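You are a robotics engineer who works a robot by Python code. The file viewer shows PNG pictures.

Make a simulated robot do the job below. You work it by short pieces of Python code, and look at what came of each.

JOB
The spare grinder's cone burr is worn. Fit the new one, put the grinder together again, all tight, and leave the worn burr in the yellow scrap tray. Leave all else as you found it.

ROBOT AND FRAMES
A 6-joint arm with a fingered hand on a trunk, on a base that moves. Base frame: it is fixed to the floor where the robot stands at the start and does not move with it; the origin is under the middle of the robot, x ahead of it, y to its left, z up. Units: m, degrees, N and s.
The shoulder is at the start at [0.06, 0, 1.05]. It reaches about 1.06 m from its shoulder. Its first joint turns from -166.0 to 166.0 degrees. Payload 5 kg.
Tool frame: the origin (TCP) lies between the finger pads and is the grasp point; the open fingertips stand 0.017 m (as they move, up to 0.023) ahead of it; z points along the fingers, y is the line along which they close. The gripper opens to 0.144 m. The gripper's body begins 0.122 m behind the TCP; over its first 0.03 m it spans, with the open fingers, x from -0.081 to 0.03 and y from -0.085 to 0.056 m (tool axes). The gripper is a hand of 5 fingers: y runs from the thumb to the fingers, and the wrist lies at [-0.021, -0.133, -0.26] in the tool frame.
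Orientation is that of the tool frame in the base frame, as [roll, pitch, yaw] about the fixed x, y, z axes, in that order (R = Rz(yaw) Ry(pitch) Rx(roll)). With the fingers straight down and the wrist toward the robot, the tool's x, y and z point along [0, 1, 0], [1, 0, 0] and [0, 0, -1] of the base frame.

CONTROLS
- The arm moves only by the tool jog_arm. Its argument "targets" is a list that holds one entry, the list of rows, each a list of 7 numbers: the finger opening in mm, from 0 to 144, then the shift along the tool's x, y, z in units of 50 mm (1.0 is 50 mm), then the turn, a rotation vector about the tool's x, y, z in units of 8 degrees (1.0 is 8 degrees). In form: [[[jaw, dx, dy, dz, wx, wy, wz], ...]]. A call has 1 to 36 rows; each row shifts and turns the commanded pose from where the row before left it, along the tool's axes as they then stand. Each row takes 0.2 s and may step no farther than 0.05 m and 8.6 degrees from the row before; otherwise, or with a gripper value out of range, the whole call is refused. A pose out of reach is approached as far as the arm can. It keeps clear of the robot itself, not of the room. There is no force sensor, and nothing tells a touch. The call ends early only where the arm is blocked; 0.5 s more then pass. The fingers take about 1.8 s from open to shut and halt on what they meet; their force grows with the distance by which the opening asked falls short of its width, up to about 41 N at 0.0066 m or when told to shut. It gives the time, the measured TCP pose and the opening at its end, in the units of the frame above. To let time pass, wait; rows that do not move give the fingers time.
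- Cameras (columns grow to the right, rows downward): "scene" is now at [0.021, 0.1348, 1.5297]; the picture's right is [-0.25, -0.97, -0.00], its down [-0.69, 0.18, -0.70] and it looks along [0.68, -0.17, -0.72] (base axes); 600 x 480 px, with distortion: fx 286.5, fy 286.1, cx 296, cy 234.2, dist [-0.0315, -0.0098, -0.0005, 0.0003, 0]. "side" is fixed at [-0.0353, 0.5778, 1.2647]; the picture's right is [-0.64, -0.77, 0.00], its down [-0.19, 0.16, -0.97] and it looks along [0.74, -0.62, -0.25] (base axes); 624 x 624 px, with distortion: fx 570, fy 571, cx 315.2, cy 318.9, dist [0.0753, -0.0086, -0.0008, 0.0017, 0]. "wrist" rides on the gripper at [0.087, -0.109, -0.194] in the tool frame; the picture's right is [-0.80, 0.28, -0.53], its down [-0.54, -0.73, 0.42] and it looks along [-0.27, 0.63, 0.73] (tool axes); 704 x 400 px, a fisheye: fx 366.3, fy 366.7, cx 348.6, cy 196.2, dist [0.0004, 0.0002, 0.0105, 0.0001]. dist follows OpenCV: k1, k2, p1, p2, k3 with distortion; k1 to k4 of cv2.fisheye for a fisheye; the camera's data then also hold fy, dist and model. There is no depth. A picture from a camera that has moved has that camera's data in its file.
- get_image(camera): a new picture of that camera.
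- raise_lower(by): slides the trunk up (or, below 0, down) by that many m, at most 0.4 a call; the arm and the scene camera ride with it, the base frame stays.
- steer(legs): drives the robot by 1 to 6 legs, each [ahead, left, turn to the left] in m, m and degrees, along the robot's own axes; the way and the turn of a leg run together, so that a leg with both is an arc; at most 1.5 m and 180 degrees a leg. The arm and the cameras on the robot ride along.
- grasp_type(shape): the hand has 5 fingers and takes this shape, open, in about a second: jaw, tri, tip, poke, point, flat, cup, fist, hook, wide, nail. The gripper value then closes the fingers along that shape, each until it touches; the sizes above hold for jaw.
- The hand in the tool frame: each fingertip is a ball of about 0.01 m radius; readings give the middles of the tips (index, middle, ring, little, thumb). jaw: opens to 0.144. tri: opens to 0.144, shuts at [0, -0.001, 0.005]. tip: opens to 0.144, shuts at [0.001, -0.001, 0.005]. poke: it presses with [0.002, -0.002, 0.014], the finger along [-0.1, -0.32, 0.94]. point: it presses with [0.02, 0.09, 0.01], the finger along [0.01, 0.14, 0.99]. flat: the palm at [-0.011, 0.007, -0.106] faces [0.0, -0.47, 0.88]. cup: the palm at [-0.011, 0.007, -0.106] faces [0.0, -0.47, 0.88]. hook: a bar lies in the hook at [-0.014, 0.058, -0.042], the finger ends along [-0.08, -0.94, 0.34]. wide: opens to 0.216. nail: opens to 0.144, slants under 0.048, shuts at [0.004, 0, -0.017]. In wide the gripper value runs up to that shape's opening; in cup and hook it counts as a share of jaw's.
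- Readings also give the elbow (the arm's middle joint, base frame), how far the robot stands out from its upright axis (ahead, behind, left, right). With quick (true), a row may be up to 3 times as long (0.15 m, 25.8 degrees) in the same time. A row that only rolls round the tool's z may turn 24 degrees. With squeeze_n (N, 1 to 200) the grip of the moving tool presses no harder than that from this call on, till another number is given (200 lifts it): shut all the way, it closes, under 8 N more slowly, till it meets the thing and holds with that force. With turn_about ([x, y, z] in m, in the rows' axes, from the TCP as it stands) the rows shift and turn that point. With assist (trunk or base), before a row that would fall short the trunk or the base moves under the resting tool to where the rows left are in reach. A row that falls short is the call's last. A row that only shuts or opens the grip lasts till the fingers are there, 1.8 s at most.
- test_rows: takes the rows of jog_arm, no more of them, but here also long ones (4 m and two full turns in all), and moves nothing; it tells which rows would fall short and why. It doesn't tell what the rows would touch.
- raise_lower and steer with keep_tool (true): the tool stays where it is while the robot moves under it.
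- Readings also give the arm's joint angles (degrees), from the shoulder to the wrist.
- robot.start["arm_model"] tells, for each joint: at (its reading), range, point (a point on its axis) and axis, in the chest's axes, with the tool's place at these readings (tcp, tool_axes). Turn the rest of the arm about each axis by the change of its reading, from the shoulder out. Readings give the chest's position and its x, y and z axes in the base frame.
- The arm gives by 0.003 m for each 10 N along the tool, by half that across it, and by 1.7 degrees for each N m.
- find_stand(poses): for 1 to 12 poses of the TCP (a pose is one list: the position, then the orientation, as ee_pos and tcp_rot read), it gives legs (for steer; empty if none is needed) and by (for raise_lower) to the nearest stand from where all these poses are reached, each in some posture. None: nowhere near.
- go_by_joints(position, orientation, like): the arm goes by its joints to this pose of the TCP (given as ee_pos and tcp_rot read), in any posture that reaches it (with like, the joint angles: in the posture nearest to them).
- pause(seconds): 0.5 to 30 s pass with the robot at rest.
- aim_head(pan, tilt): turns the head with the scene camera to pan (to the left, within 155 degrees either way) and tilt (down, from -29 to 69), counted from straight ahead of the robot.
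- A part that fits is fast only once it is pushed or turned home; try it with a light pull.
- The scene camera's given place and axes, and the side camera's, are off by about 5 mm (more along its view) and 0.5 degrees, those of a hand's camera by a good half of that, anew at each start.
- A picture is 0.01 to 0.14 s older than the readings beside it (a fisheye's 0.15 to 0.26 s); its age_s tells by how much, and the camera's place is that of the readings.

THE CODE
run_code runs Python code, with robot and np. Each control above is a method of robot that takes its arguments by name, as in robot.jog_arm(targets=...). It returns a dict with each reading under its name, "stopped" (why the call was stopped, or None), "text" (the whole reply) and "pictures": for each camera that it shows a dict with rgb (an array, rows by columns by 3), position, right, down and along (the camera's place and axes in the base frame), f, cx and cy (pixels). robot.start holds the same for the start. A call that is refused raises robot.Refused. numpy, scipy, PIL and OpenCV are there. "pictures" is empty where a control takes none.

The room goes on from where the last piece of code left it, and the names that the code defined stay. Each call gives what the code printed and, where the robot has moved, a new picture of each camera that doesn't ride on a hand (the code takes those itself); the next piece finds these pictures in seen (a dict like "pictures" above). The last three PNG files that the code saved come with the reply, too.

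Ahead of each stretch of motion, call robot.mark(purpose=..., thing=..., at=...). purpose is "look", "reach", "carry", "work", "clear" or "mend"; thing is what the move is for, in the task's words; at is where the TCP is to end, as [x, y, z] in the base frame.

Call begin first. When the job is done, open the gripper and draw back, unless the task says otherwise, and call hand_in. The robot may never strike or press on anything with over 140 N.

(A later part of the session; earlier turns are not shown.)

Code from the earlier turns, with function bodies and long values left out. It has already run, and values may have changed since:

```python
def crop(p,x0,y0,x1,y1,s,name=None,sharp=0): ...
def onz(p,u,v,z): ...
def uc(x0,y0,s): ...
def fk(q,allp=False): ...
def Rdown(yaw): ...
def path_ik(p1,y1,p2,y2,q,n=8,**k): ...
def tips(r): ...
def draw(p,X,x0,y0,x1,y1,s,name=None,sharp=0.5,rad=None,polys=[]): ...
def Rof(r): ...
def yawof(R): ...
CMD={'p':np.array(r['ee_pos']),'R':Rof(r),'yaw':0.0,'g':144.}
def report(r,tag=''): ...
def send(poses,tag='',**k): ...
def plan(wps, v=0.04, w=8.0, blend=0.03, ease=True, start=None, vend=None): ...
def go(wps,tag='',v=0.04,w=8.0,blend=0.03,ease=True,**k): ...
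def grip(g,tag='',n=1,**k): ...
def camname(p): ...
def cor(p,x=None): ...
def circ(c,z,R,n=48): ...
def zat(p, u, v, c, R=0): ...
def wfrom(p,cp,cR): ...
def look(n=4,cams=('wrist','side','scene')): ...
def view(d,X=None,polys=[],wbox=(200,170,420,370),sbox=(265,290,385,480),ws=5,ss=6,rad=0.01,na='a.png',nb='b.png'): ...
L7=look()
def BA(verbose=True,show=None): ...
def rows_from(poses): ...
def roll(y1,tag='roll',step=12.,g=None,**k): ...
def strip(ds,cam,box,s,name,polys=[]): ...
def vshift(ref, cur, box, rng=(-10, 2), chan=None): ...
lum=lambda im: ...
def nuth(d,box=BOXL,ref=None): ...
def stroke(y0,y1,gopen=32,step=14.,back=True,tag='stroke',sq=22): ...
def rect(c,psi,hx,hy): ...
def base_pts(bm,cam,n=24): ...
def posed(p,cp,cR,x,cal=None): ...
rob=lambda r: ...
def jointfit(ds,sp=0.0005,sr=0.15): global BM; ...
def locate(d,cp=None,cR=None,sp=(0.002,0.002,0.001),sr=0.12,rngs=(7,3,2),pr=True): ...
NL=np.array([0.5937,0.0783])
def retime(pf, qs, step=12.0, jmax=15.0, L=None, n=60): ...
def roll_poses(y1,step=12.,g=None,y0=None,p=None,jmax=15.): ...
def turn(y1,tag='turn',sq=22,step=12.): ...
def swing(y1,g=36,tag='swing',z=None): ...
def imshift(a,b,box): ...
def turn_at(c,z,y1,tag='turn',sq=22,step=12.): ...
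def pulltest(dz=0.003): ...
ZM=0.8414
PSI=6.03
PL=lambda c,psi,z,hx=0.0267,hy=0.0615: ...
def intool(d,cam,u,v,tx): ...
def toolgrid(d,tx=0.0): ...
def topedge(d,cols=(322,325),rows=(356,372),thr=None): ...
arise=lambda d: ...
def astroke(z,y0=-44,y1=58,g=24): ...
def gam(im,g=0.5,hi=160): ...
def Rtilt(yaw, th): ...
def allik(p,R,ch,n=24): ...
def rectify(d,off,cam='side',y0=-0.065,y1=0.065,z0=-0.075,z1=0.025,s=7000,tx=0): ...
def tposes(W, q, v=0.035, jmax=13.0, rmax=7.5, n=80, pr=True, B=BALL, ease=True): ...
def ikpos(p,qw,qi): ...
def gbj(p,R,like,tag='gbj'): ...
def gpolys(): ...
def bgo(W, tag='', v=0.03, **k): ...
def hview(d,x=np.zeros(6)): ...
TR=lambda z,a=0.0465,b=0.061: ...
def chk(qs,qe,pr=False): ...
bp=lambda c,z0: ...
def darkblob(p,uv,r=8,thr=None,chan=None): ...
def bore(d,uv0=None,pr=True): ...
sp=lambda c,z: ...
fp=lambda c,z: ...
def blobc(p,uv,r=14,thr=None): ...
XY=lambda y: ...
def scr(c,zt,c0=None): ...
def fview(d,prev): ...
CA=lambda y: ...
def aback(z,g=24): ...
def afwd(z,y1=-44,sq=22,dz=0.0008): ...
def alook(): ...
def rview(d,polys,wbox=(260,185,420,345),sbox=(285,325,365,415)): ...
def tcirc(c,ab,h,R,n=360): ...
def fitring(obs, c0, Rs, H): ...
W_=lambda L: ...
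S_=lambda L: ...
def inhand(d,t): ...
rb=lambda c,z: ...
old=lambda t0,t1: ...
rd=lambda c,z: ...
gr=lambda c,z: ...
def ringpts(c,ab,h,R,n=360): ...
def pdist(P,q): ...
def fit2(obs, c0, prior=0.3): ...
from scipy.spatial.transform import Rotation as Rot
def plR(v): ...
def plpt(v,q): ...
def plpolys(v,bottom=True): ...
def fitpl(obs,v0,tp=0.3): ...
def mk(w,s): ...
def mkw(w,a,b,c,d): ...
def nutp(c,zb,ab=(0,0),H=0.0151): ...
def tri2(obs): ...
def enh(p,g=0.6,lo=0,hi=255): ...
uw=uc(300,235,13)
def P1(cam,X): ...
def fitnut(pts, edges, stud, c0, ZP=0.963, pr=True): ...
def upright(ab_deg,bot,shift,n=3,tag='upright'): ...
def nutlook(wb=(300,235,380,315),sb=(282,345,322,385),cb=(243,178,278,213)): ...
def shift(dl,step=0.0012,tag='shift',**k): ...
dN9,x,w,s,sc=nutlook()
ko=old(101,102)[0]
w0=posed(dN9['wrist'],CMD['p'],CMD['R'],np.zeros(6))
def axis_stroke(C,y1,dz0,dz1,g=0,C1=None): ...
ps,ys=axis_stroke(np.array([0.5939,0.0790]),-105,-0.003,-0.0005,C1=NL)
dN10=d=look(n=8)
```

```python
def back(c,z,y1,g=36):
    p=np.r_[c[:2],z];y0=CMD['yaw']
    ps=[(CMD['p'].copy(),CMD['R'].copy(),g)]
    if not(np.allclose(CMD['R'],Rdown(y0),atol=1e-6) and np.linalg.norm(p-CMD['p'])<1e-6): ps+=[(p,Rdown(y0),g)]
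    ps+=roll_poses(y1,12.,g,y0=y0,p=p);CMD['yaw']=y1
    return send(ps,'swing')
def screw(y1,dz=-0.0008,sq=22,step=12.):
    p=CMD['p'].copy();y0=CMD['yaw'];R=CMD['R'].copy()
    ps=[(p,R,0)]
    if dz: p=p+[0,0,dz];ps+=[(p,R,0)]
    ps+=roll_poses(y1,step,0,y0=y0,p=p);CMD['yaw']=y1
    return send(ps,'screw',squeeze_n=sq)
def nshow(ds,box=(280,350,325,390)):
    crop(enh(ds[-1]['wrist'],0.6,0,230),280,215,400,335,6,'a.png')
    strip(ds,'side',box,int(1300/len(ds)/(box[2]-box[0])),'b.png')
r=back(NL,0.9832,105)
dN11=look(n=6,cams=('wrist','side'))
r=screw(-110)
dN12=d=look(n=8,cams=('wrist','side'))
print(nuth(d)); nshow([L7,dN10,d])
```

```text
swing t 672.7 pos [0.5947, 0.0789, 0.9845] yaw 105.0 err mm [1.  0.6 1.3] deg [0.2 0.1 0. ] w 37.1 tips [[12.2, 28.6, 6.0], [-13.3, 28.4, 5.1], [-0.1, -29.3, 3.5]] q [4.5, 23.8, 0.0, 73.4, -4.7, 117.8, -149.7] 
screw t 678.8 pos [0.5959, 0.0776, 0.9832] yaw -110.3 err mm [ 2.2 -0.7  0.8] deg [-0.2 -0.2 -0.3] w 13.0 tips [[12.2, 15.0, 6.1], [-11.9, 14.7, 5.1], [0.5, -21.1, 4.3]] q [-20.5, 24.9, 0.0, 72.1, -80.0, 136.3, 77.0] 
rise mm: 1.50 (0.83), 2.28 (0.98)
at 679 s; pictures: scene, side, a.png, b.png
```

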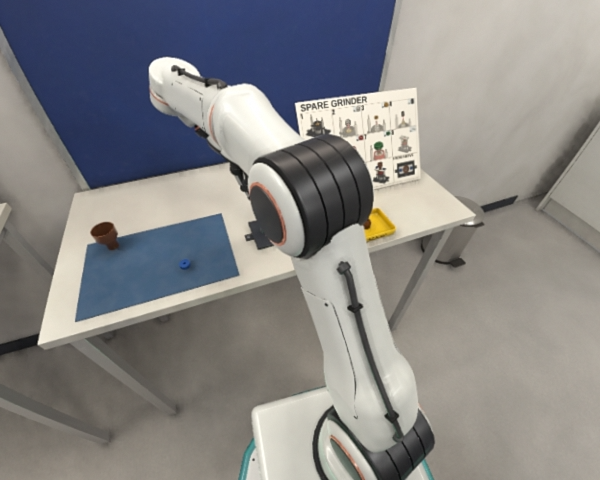

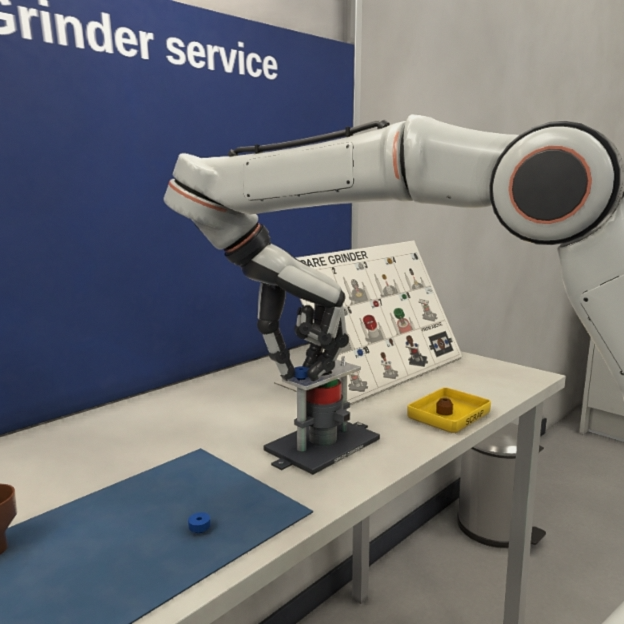

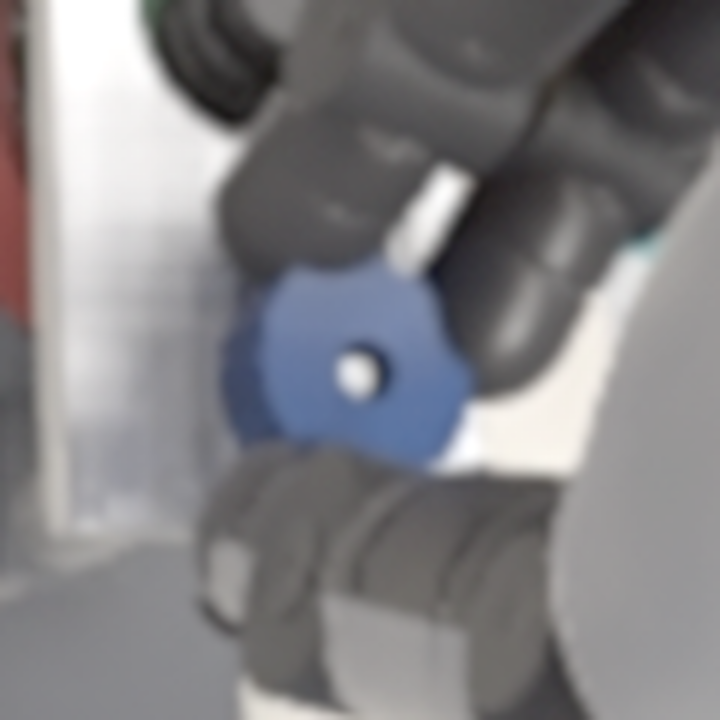

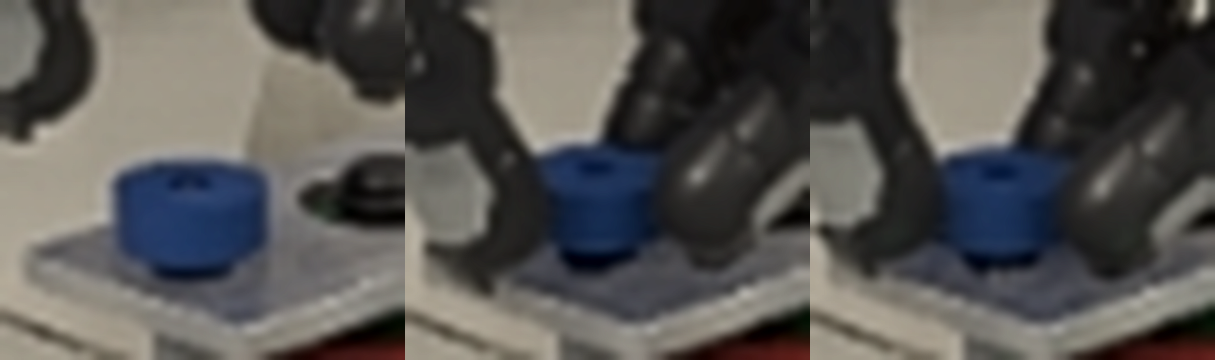

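```python
ds=[]
for z in (0.9826,0.9820):
    r=back(NL,z,105)
    r=screw(-110,dz=-0.0005)
    d=look(n=8,cams=('wrist','side')); ds.append(d); print(nuth(d))
dN13,dN14=ds
nshow([L7]+ds)
```

```text
swing t 685.0 pos [0.5967, 0.0779, 0.9822] yaw 104.7 err mm [ 3.  -0.4 -0.4] deg [ 0.1 -0.3 -0.3] w 37.5 tips [[12.3, 27.4, 6.1], [-13.0, 28.3, 6.5], [0.1, -30.4, 3.8]] q [4.7, 23.5, 0.0, 74.0, -4.3, 116.9, -149.3] 
screw t 690.8 pos [0.5943, 0.0785, 0.9813] yaw -110.2 err mm [ 0.6  0.2 -0.8] deg [-0.1  0.1 -0.2] w 14.9 tips [[13.0, 17.0, 4.8], [-13.1, 15.2, 5.7], [0.9, -19.5, 4.3]] q [-20.5, 25.0, 0.0, 71.9, -79.9, 136.5, 76.6] 
rise mm: 0.99 (0.75), 1.32 (0.97)
swing t 696.9 pos [0.5947, 0.078, 0.9818] yaw 105.1 err mm [ 1.  -0.3 -0.2] deg [ 0.2 -0.1  0.1] w 35.7 tips [[12.3, 28.2, 5.7], [-12.3, 27.1, 5.9], [0.1, -29.5, 4.8]] q [4.6, 23.6, 0.0, 73.8, -4.4, 117.4, -149.7] 
screw t 703.4 pos [0.5966, 0.0772, 0.9816] yaw -110.1 err mm [ 2.9 -1.1  0.1] deg [-0.2  0.2 -0.1] w 15.0 tips [[12.5, 14.9, 5.7], [-13.8, 14.6, 4.9], [-1.5, -21.0, 4.6]] q [-20.5, 25.0, 0.0, 71.9, -80.2, 136.7, 76.5] 
rise mm: 0.39 (0.75), 1.08 (0.97)
at 703 s; pictures: scene, side, a.png, b.png
```

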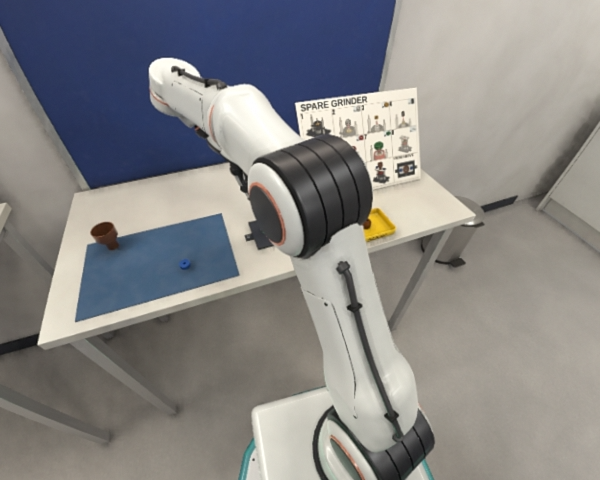

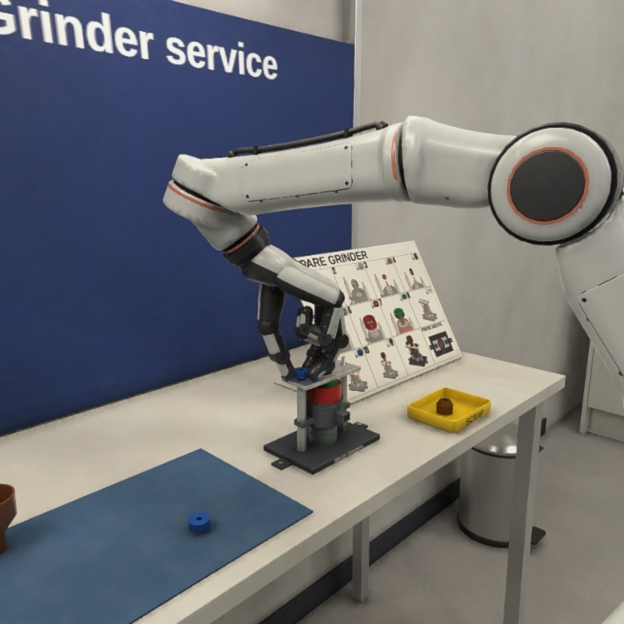

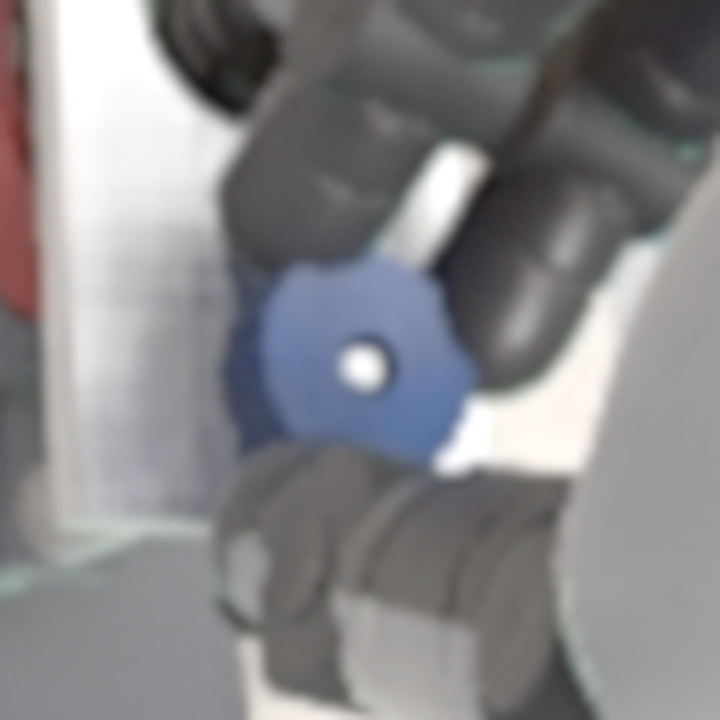

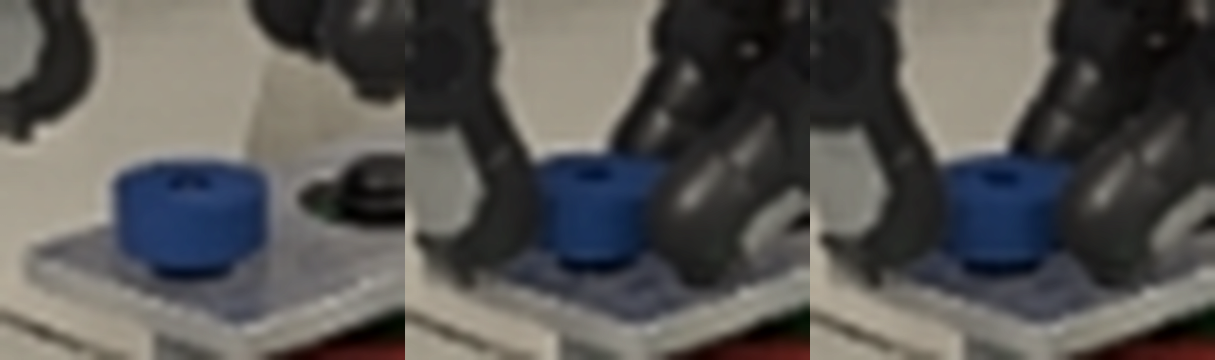

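```python
r=back(NL,0.9816,105)
r=screw(-110,dz=-0.0004,sq=26)
dN15=d=look(n=10,cams=('wrist','side')); print(nuth(d))
nshow([L7,dN14,d])
```

```text
swing t 709.6 pos [0.5962, 0.0784, 0.9824] yaw 104.8 err mm [2.5 0.1 0.8] deg [ 0.  -0.1 -0.2] w 37.1 tips [[12.5, 28.1, 6.6], [-12.5, 28.0, 5.2], [0.6, -28.7, 4.1]] q [4.6, 23.6, 0.0, 73.9, -4.3, 117.1, -149.4] 
screw t 715.8 pos [0.5951, 0.078, 0.9828] yaw -110.2 err mm [ 1.4 -0.3  1.6] deg [-0.4 -0.4 -0.2] w 12.5 tips [[13.2, 15.2, 5.7], [-13.1, 14.1, 5.2], [0.2, -20.5, 4.1]] q [-20.7, 24.8, 0.0, 72.3, -79.8, 135.9, 77.4] 
rise mm: 0.00 (0.76), 0.51 (0.97)
at 716 s; pictures: scene, side, a.png, b.png
```

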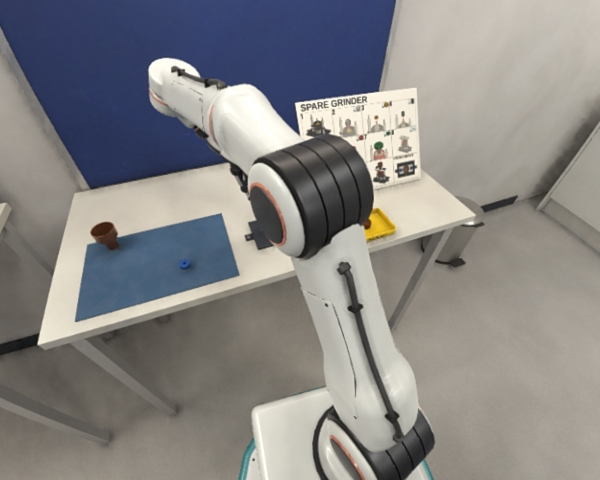

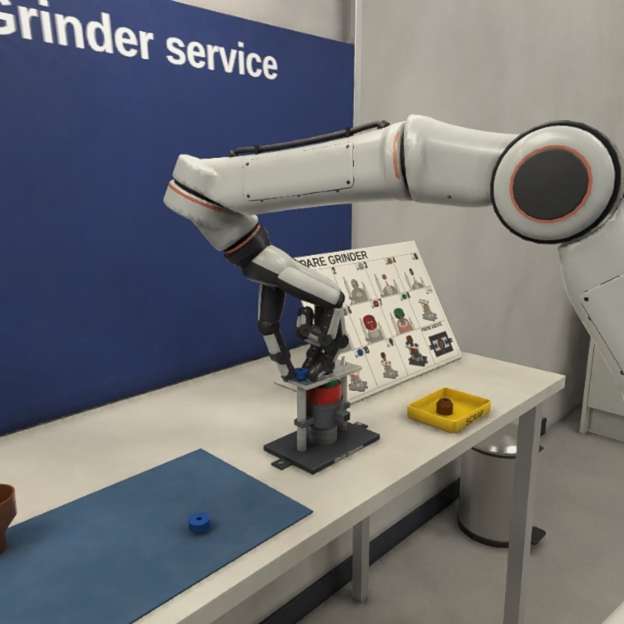

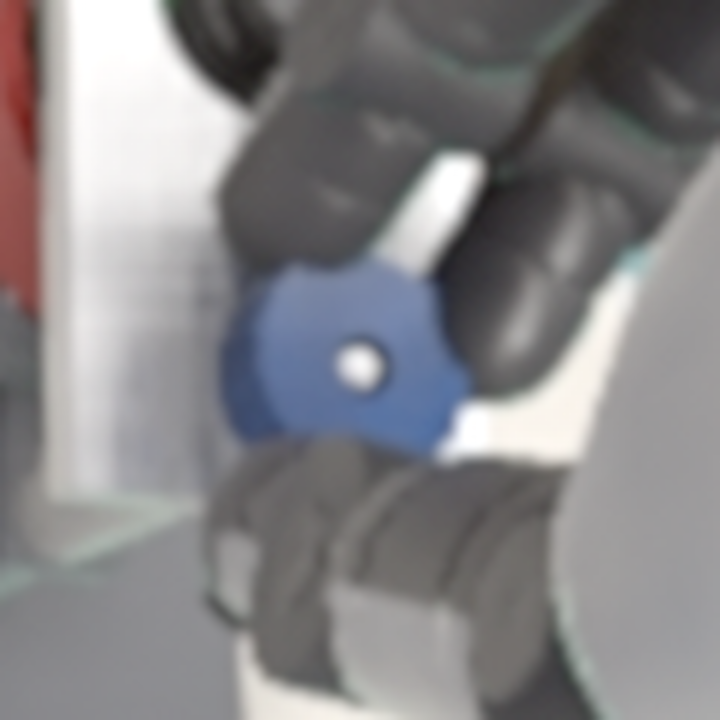

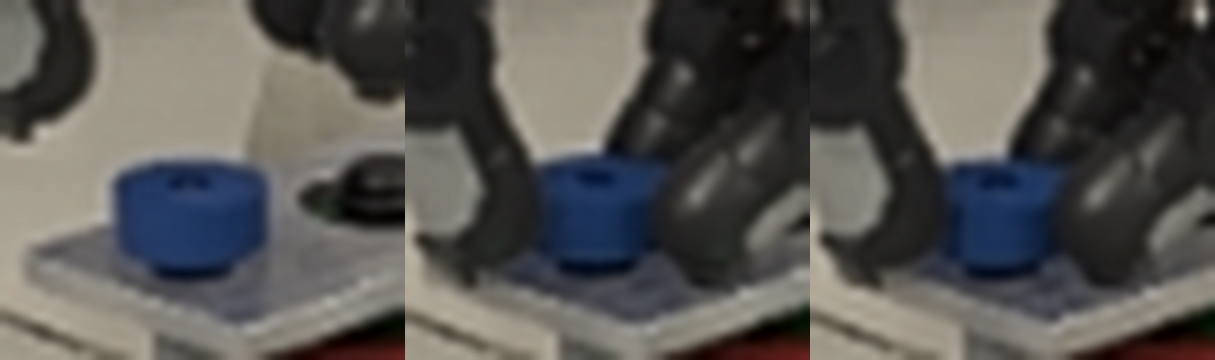

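```python
r=back(NL,0.9812,105)
dN16=look(n=6,cams=('wrist','side'))
r=screw(40,dz=0,sq=40,step=10.)
dN17=d=look(n=10,cams=('wrist','side')); print(nuth(d))
r=roll(-10,'tighten',step=10.)
dN18=d=look(n=10,cams=('wrist','side')); print(nuth(d))
strip([dN15,dN17,dN18],'wrist',(290,225,390,325),4,'a.png')
strip([L7,dN17,dN18],'side',(280,350,325,390),10,'b.png')
```

```text
swing t 722.1 pos [0.5964, 0.0764, 0.9821] yaw 104.9 err mm [ 2.7 -1.9  0.9] deg [ 0.2  0.1 -0.1] w 38.1 tips [[11.7, 27.3, 4.9], [-12.5, 29.0, 4.7], [0.1, -28.1, 3.3]] q [4.6, 23.7, 0.0, 73.7, -4.5, 117.4, -149.6] 
screw t 725.1 pos [0.5951, 0.0769, 0.9821] yaw 39.9 err mm [ 1.4 -1.4  0.9] deg [ 0.4  0.3 -0.1] w 13.1 tips [[12.7, 15.1, 5.7], [-15.8, 13.3, 4.3], [-1.1, -19.6, 3.0]] q [3.5, 0.0, 0.0, 104.0, 15.6, 60.9, -74.2] 
rise mm: -0.24 (0.74), 0.27 (0.98)
tighten t 727.1 pos [0.5958, 0.0775, 0.9811] yaw -10.1 err mm [ 2.1 -0.8 -0.1] deg [ 0.1 -0.1 -0.1] w 12.9 tips [[12.7, 15.1, 5.7], [-15.8, 13.3, 4.3], [-2.6, -20.2, 2.7]] q [-11.2, -6.6, 0.0, 110.9, -31.9, 49.0, 19.0] 
rise mm: -1.32 (0.43), 0.69 (0.54)
at 727 s; pictures: scene, side, a.png, b.png
```

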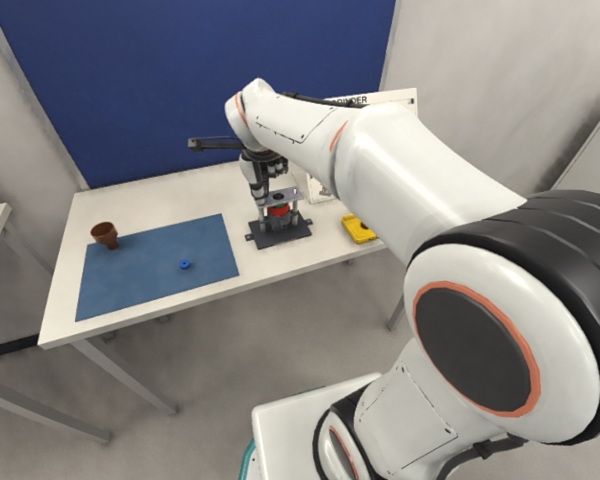

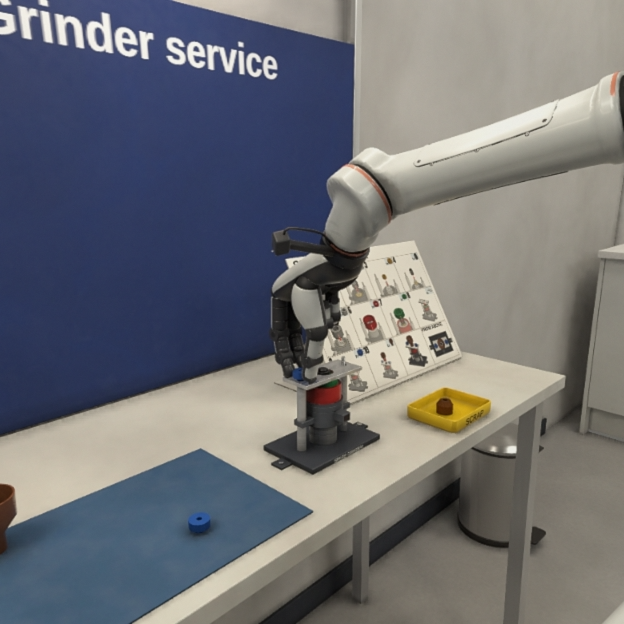

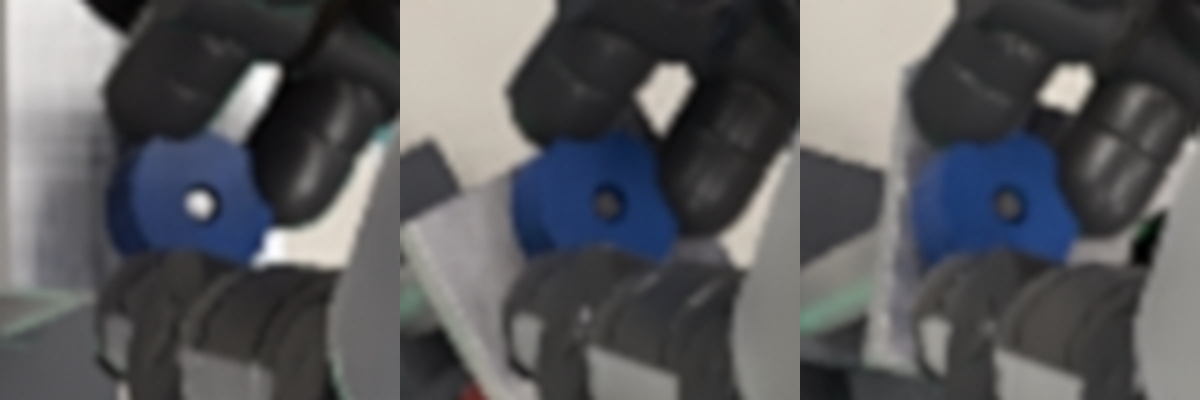

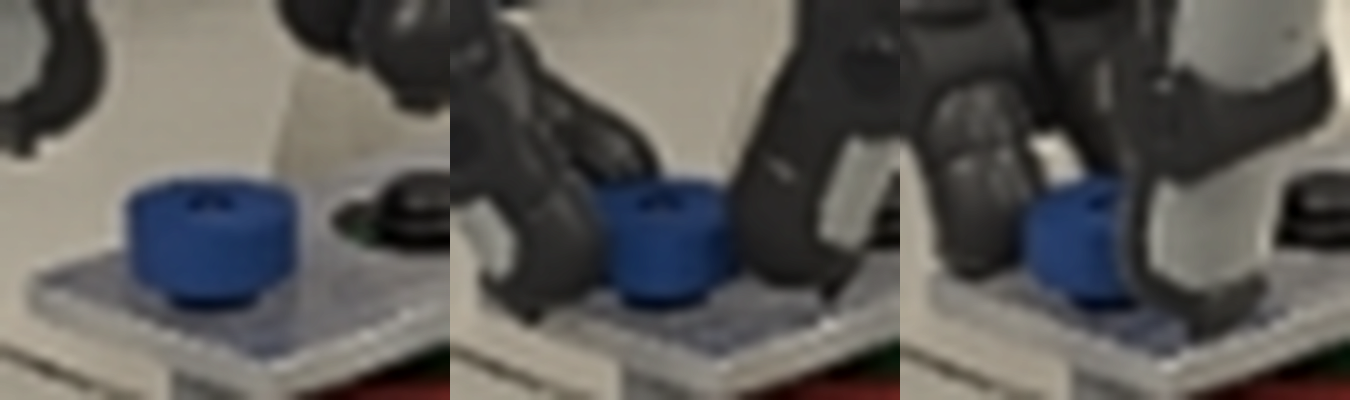

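```python
r=roll(-110,'tighten',step=10.)
dN19=d=look(n=12,cams=('wrist','side')); print(nuth(d))
k0=old(24,25)[0]; print(k0['r']['time_s'],nuth(k0),k0['r']['fingertips'])
strip([k0,dN15,dN19],'wrist',(290,225,390,325),4,'a.png')
strip([k0,dN15,dN19],'side',(280,350,325,390),10,'b.png')
```

```text
tighten t 730.1 pos [0.597, 0.0773, 0.9815] yaw -110.0 err mm [ 3.3 -1.   0.3] deg [-0.2 -0.2 -0. ] w 11.9 tips [[13.0, 13.0, 5.4], [-14.7, 15.1, 5.3], [-7.2, -18.6, 2.8]] q [-20.5, 24.9, 0.0, 72.0, -79.8, 136.0, 77.0] 
rise mm: -0.12 (0.45), 0.36 (0.89)
24.6 rise mm: -0.33 (0.69), 0.15 (0.97) [[0.0123, 0.0171, 0.0059], [-0.0129, 0.0174, 0.0048], [-0.0349, -0.0091, -0.0859], [-0.0515, -0.0106, -0.0946], [-0.0004, -0.0192, 0.0043]]
at 730 s; pictures: scene, side, a.png, b.png
```

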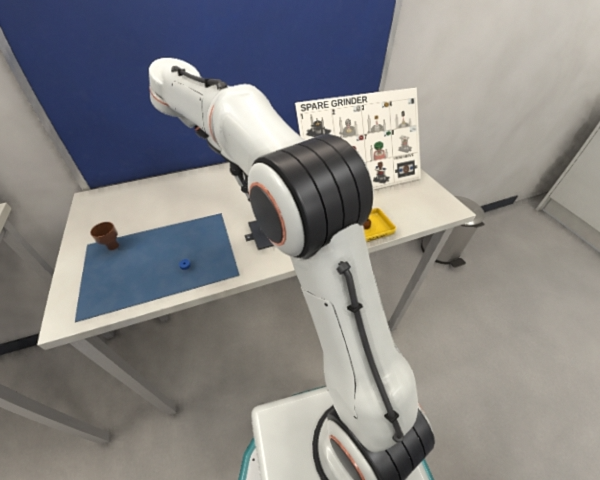

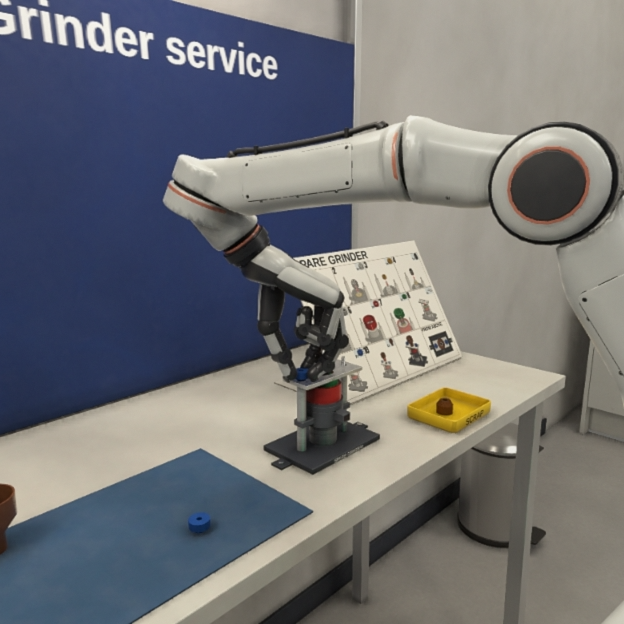

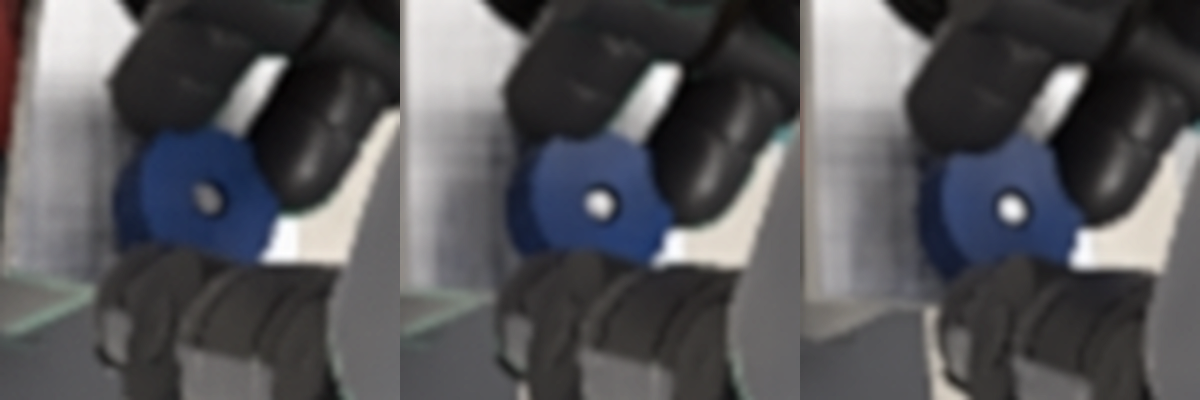

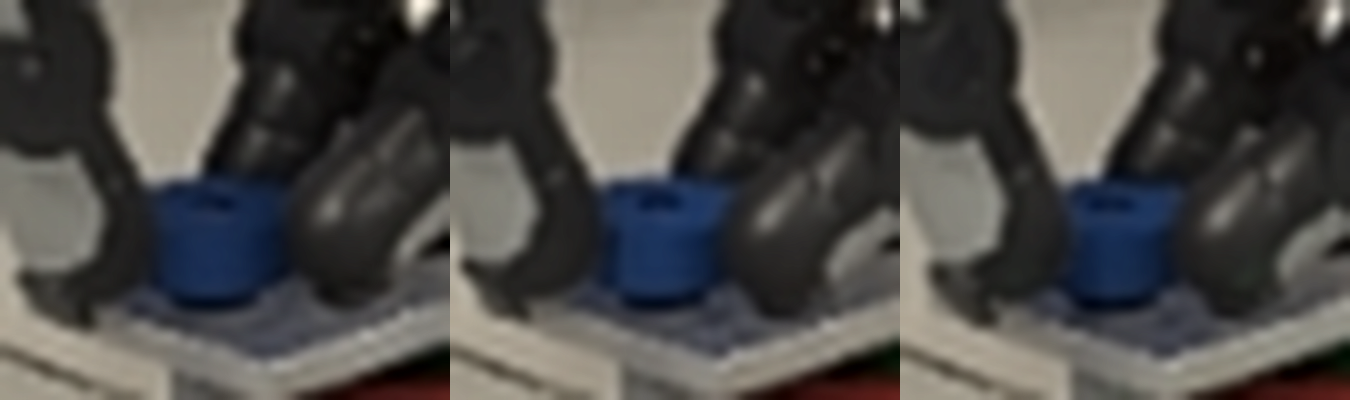

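```python
robot.mark(purpose="clear",thing="left blue nut",at=[NL[0],NL[1],1.02])
r=grip(38,'open')
N2a=np.array([0.5253,0.2915])
robot.mark(purpose="reach",thing="right blue nut",at=[N2a[0],N2a[1],0.860])
r=go([((NL[0],NL[1],1.025),-110,40),((0.555,0.20,1.01),-50,40),((N2a[0],N2a[1],0.93),PSI,40),((N2a[0],N2a[1],0.885),PSI,40)],'to N2')
dM1=d=look(n=10)
w=posed(d['wrist'],CMD['p'],CMD['R'],np.zeros(6)); s=cor(d['side'])
draw(w,np.zeros((0,3)),260,185,420,345,7,'a.png',polys=nutp(N2a,ZM))
print(nuth(d))
strip([L7,d],'side',(278,345,368,410),7,'b.png')
```

```text
open t 732.1 pos [0.5962, 0.0782, 0.982] yaw -110.3 err mm [ 2.5 -0.1  0.8] deg [-0.   0.  -0.3] w 40.2 tips [[12.3, 30.1, 5.0], [-13.2, 29.0, 4.0], [-0.3, -30.2, 4.1]] q [-20.4, 25.0, 0.0, 71.9, -79.8, 136.4, 76.7] 
to N2 t 736.9 pos [0.5279, 0.2912, 0.8872] yaw 5.9 err mm [ 2.6 -0.3  2.2] deg [-0.1 -0.1 -0.1] w 40.5 tips [[12.3, 30.1, 5.0], [-13.6, 30.8, 5.5], [-0.3, -30.2, 4.1]] q [-37.2, 0.1, 0.0, 117.4, -43.9, 40.0, 44.3] 
rise mm: 8.01 (0.63), 1.14 (0.96)
at 737 s; pictures: scene, side, a.png, b.png
```

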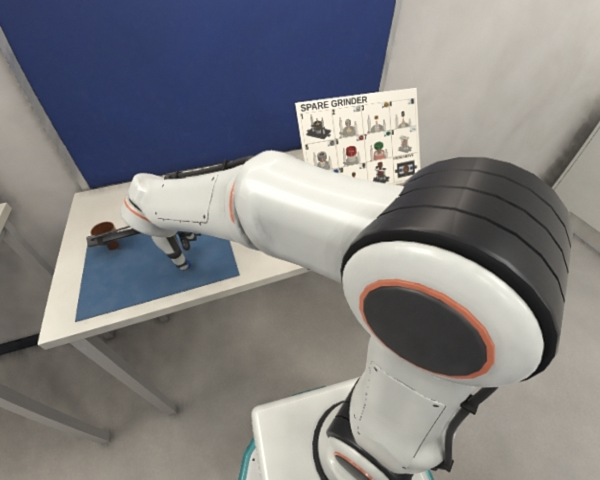

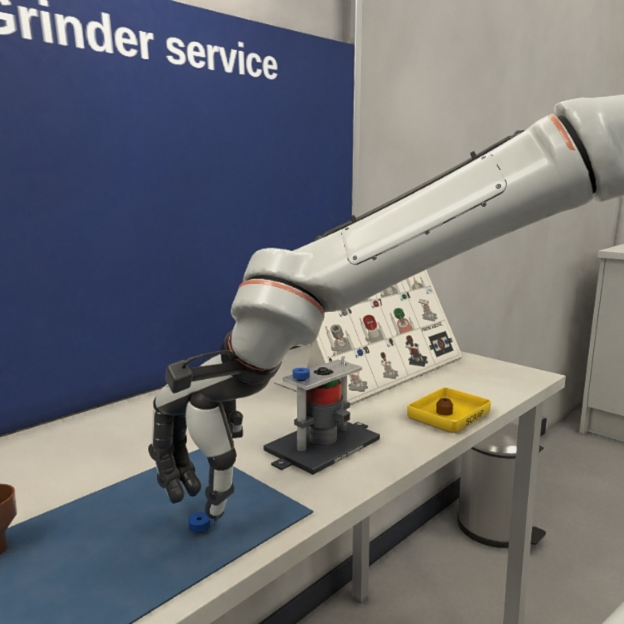

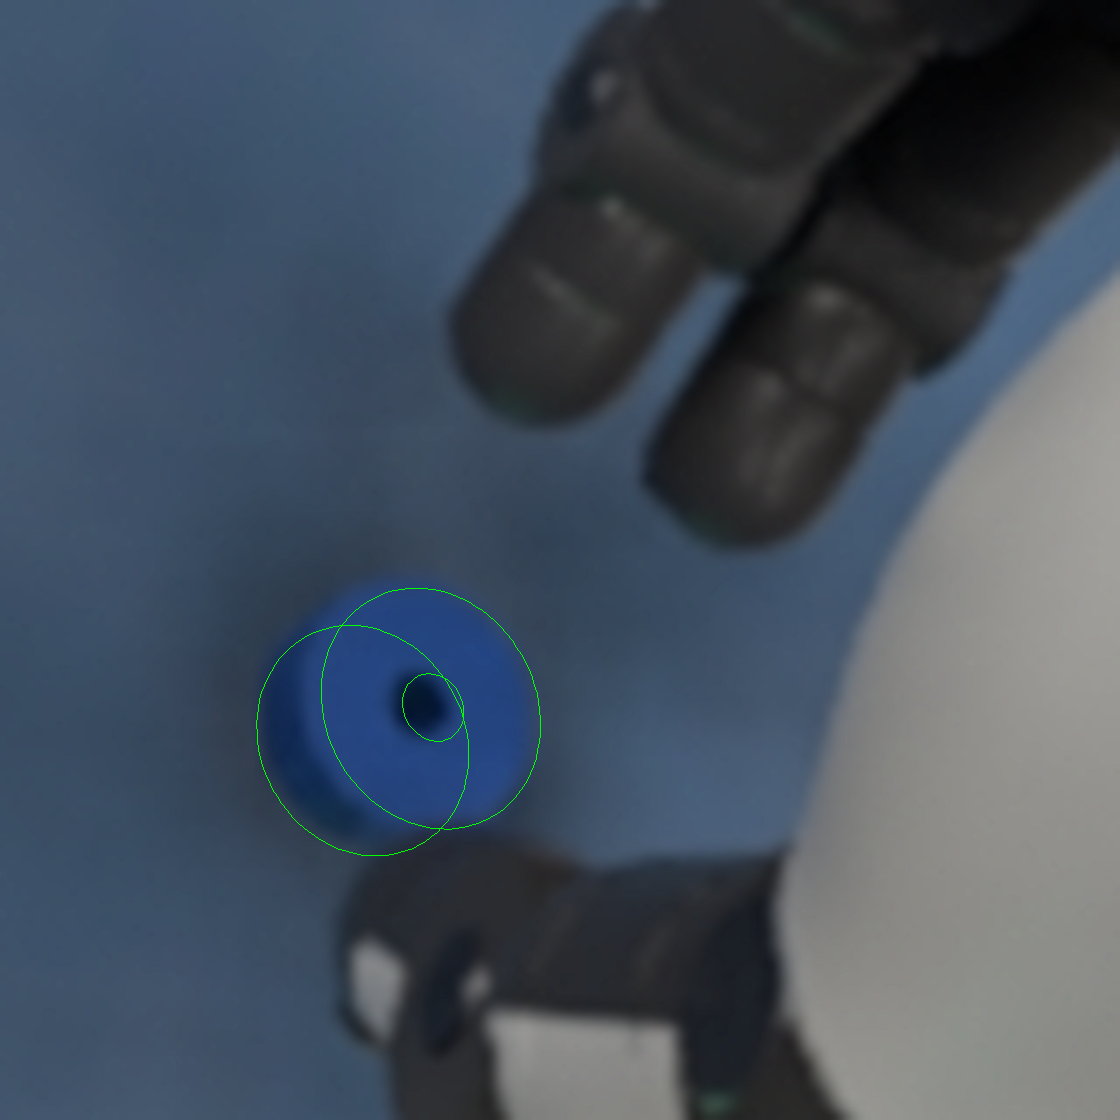

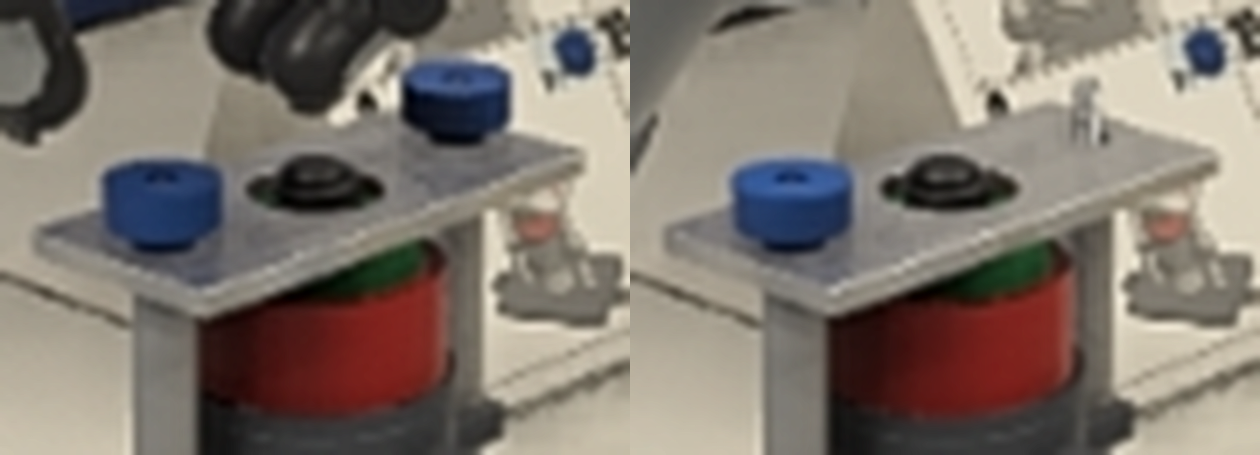

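```python
kk=old(12,19); print([k['r']['time_s'] for k in kk],[('side' in k) for k in kk])
ref=[k for k in kk if 'side' in k][-1]
print(nuth(dM1,ref=ref['side']))
strip([ref,dM1],'side',(286,360,316,388),20,'b.png')
def blueprof(p,x0,x1,y0,y1):
    a=np.asarray(p['rgb'],float)[y0:y1,x0:x1]; return a.mean(1)
for k in (ref,dM1):
    a=blueprof(k['side'],298,305,364,384); print(np.round(a.mean(1)).astype(int))
uw=uc(260,185,7)
for z in (0.8565,0.8585): print(onz(w,*uw(421,703),z))
```

```text
[15.1, 18.4] [True, True]
rise mm: 0.00 (1.00), -0.03 (1.00)
[151 153 157 141 101  86  75  99 100  75  61  61  60  60  58  45  35  77  97 108]
[151 153 156 143 102  87  76  99 100  75  61  60  59  59  58  45  34  77  97 109]
[0.5249 0.2928 0.8565]
[0.5239 0.2935 0.8585]
at 737 s; pictures: b.png
```

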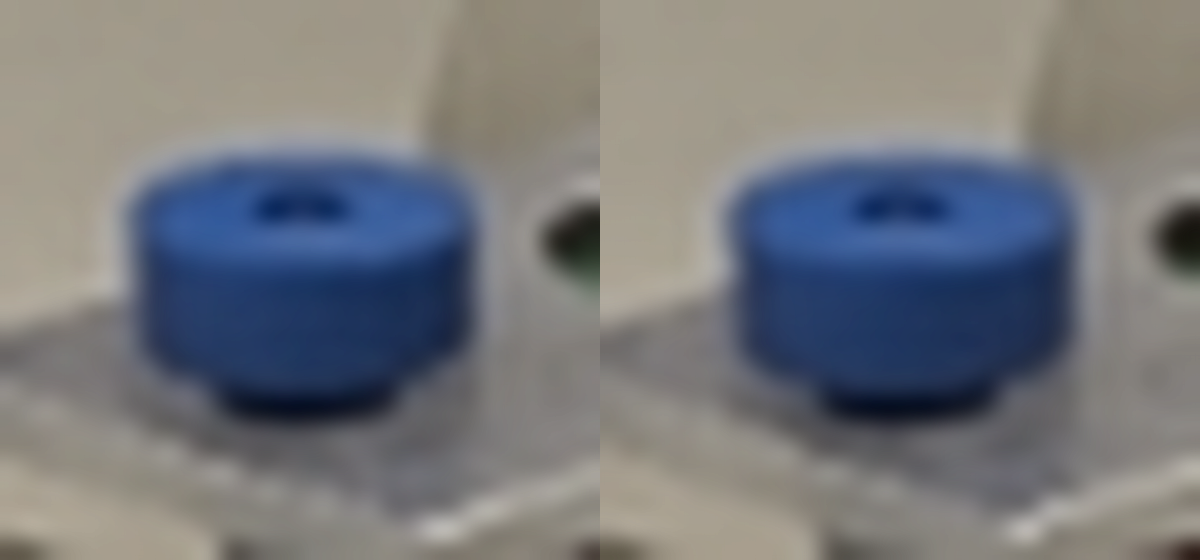

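```python
r=go([((0.5240,0.2936,0.875),PSI,38),((0.5240,0.2936,0.8598),PSI,36)],'down',v=0.008,blend=0.004)
dM2=d=look(cams=('wrist','side'))
w=posed(d['wrist'],CMD['p'],CMD['R'],np.zeros(6)); s=d['side']
draw(w,np.zeros((0,3)),280,215,400,335,8,'a.png',polys=nutp(CMD['p'],ZM+0.0005))
crop(s,160,470,260,550,11,'b.png')
```

```text
down t 738.4 pos [0.526, 0.2925, 0.8613] yaw 5.9 err mm [ 2.  -1.1  1.5] deg [-0.1 -0.1 -0.1] w 35.3 tips [[12.5, 28.1, 6.4], [-12.9, 27.7, 4.7], [0.2, -28.9, 4.4]] q [-37.6, 1.8, 0.0, 119.5, -46.6, 36.6, 49.7]
at 738 s; pictures: scene, side, a.png, b.png
```

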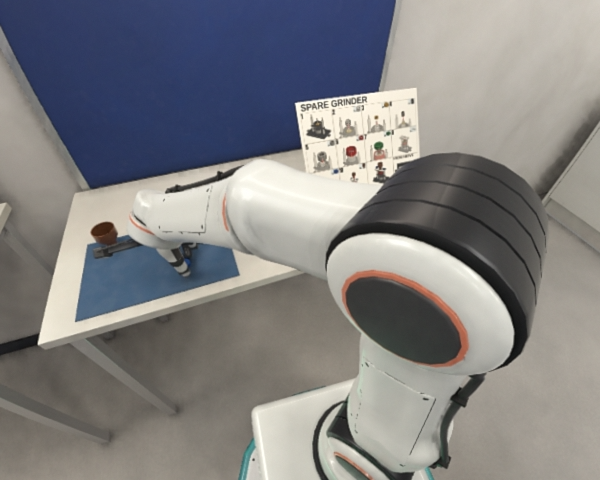

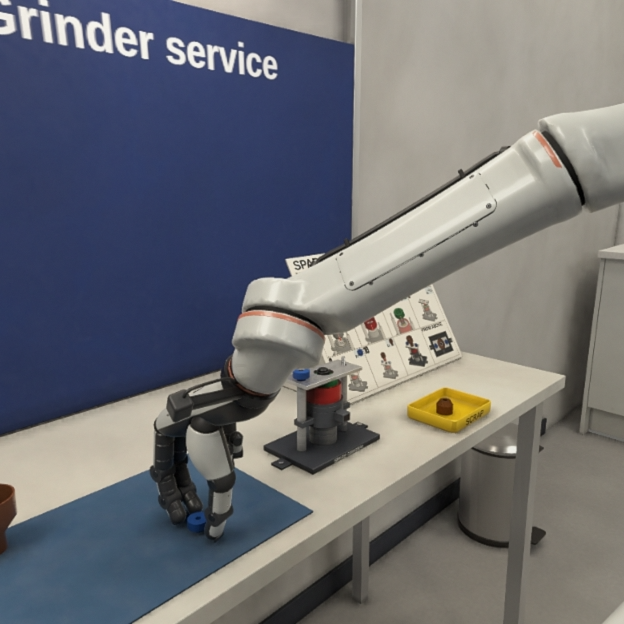

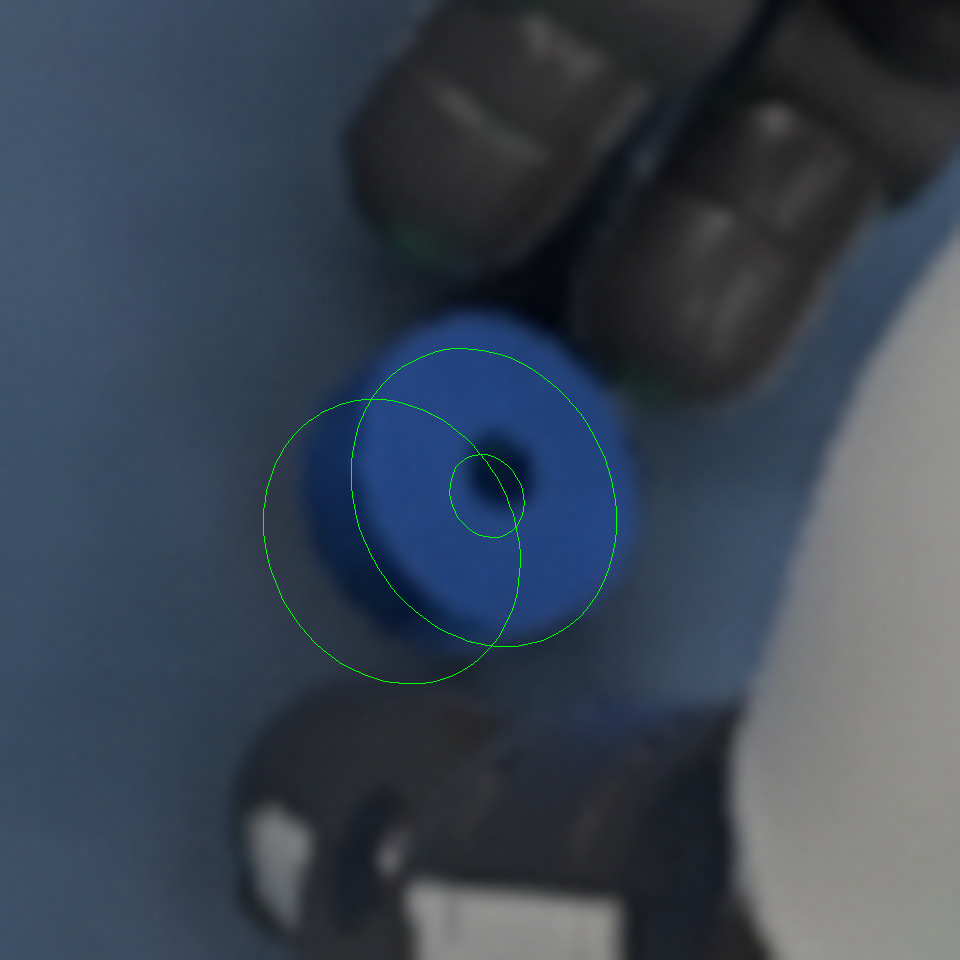

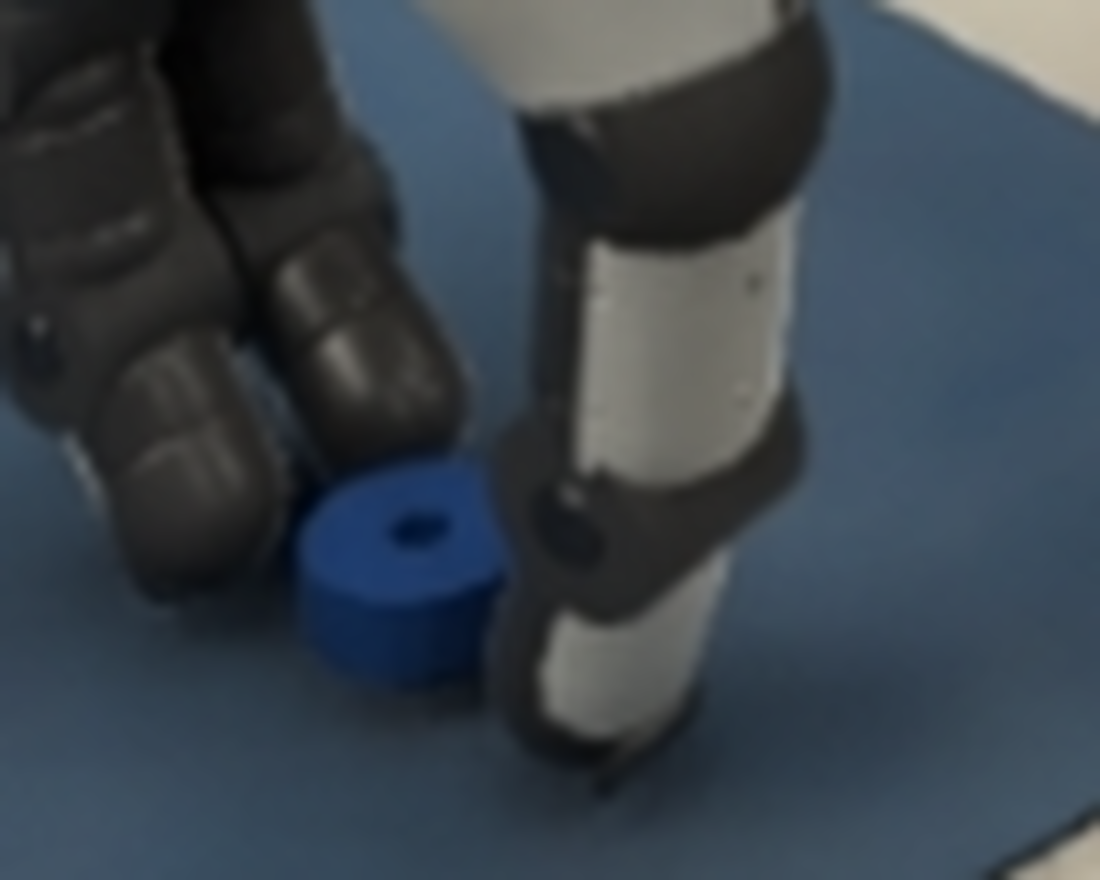

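```python
r=grip(0,'close',squeeze_n=15)
dM3=d=look(cams=('wrist','side'))
w=posed(d['wrist'],CMD['p'],CMD['R'],np.zeros(6)); s=d['side']
draw(w,np.zeros((0,3)),280,215,400,335,8,'a.png',polys=nutp(CMD['p'],ZM+0.0005))
crop(s,160,470,260,550,11,'b.png')
```

```text
close t 739.7 pos [0.526, 0.2927, 0.8616] yaw 5.9 err mm [ 2.  -0.9  1.8] deg [-0.1 -0.1 -0.1] w 16.9 tips [[11.7, 17.7, 5.9], [-11.9, 18.1, 5.4], [0.3, -18.9, 4.3]] q [-37.6, 1.8, 0.0, 119.4, -46.6, 36.7, 49.7]
at 740 s; pictures: scene, side, a.png, b.png
```

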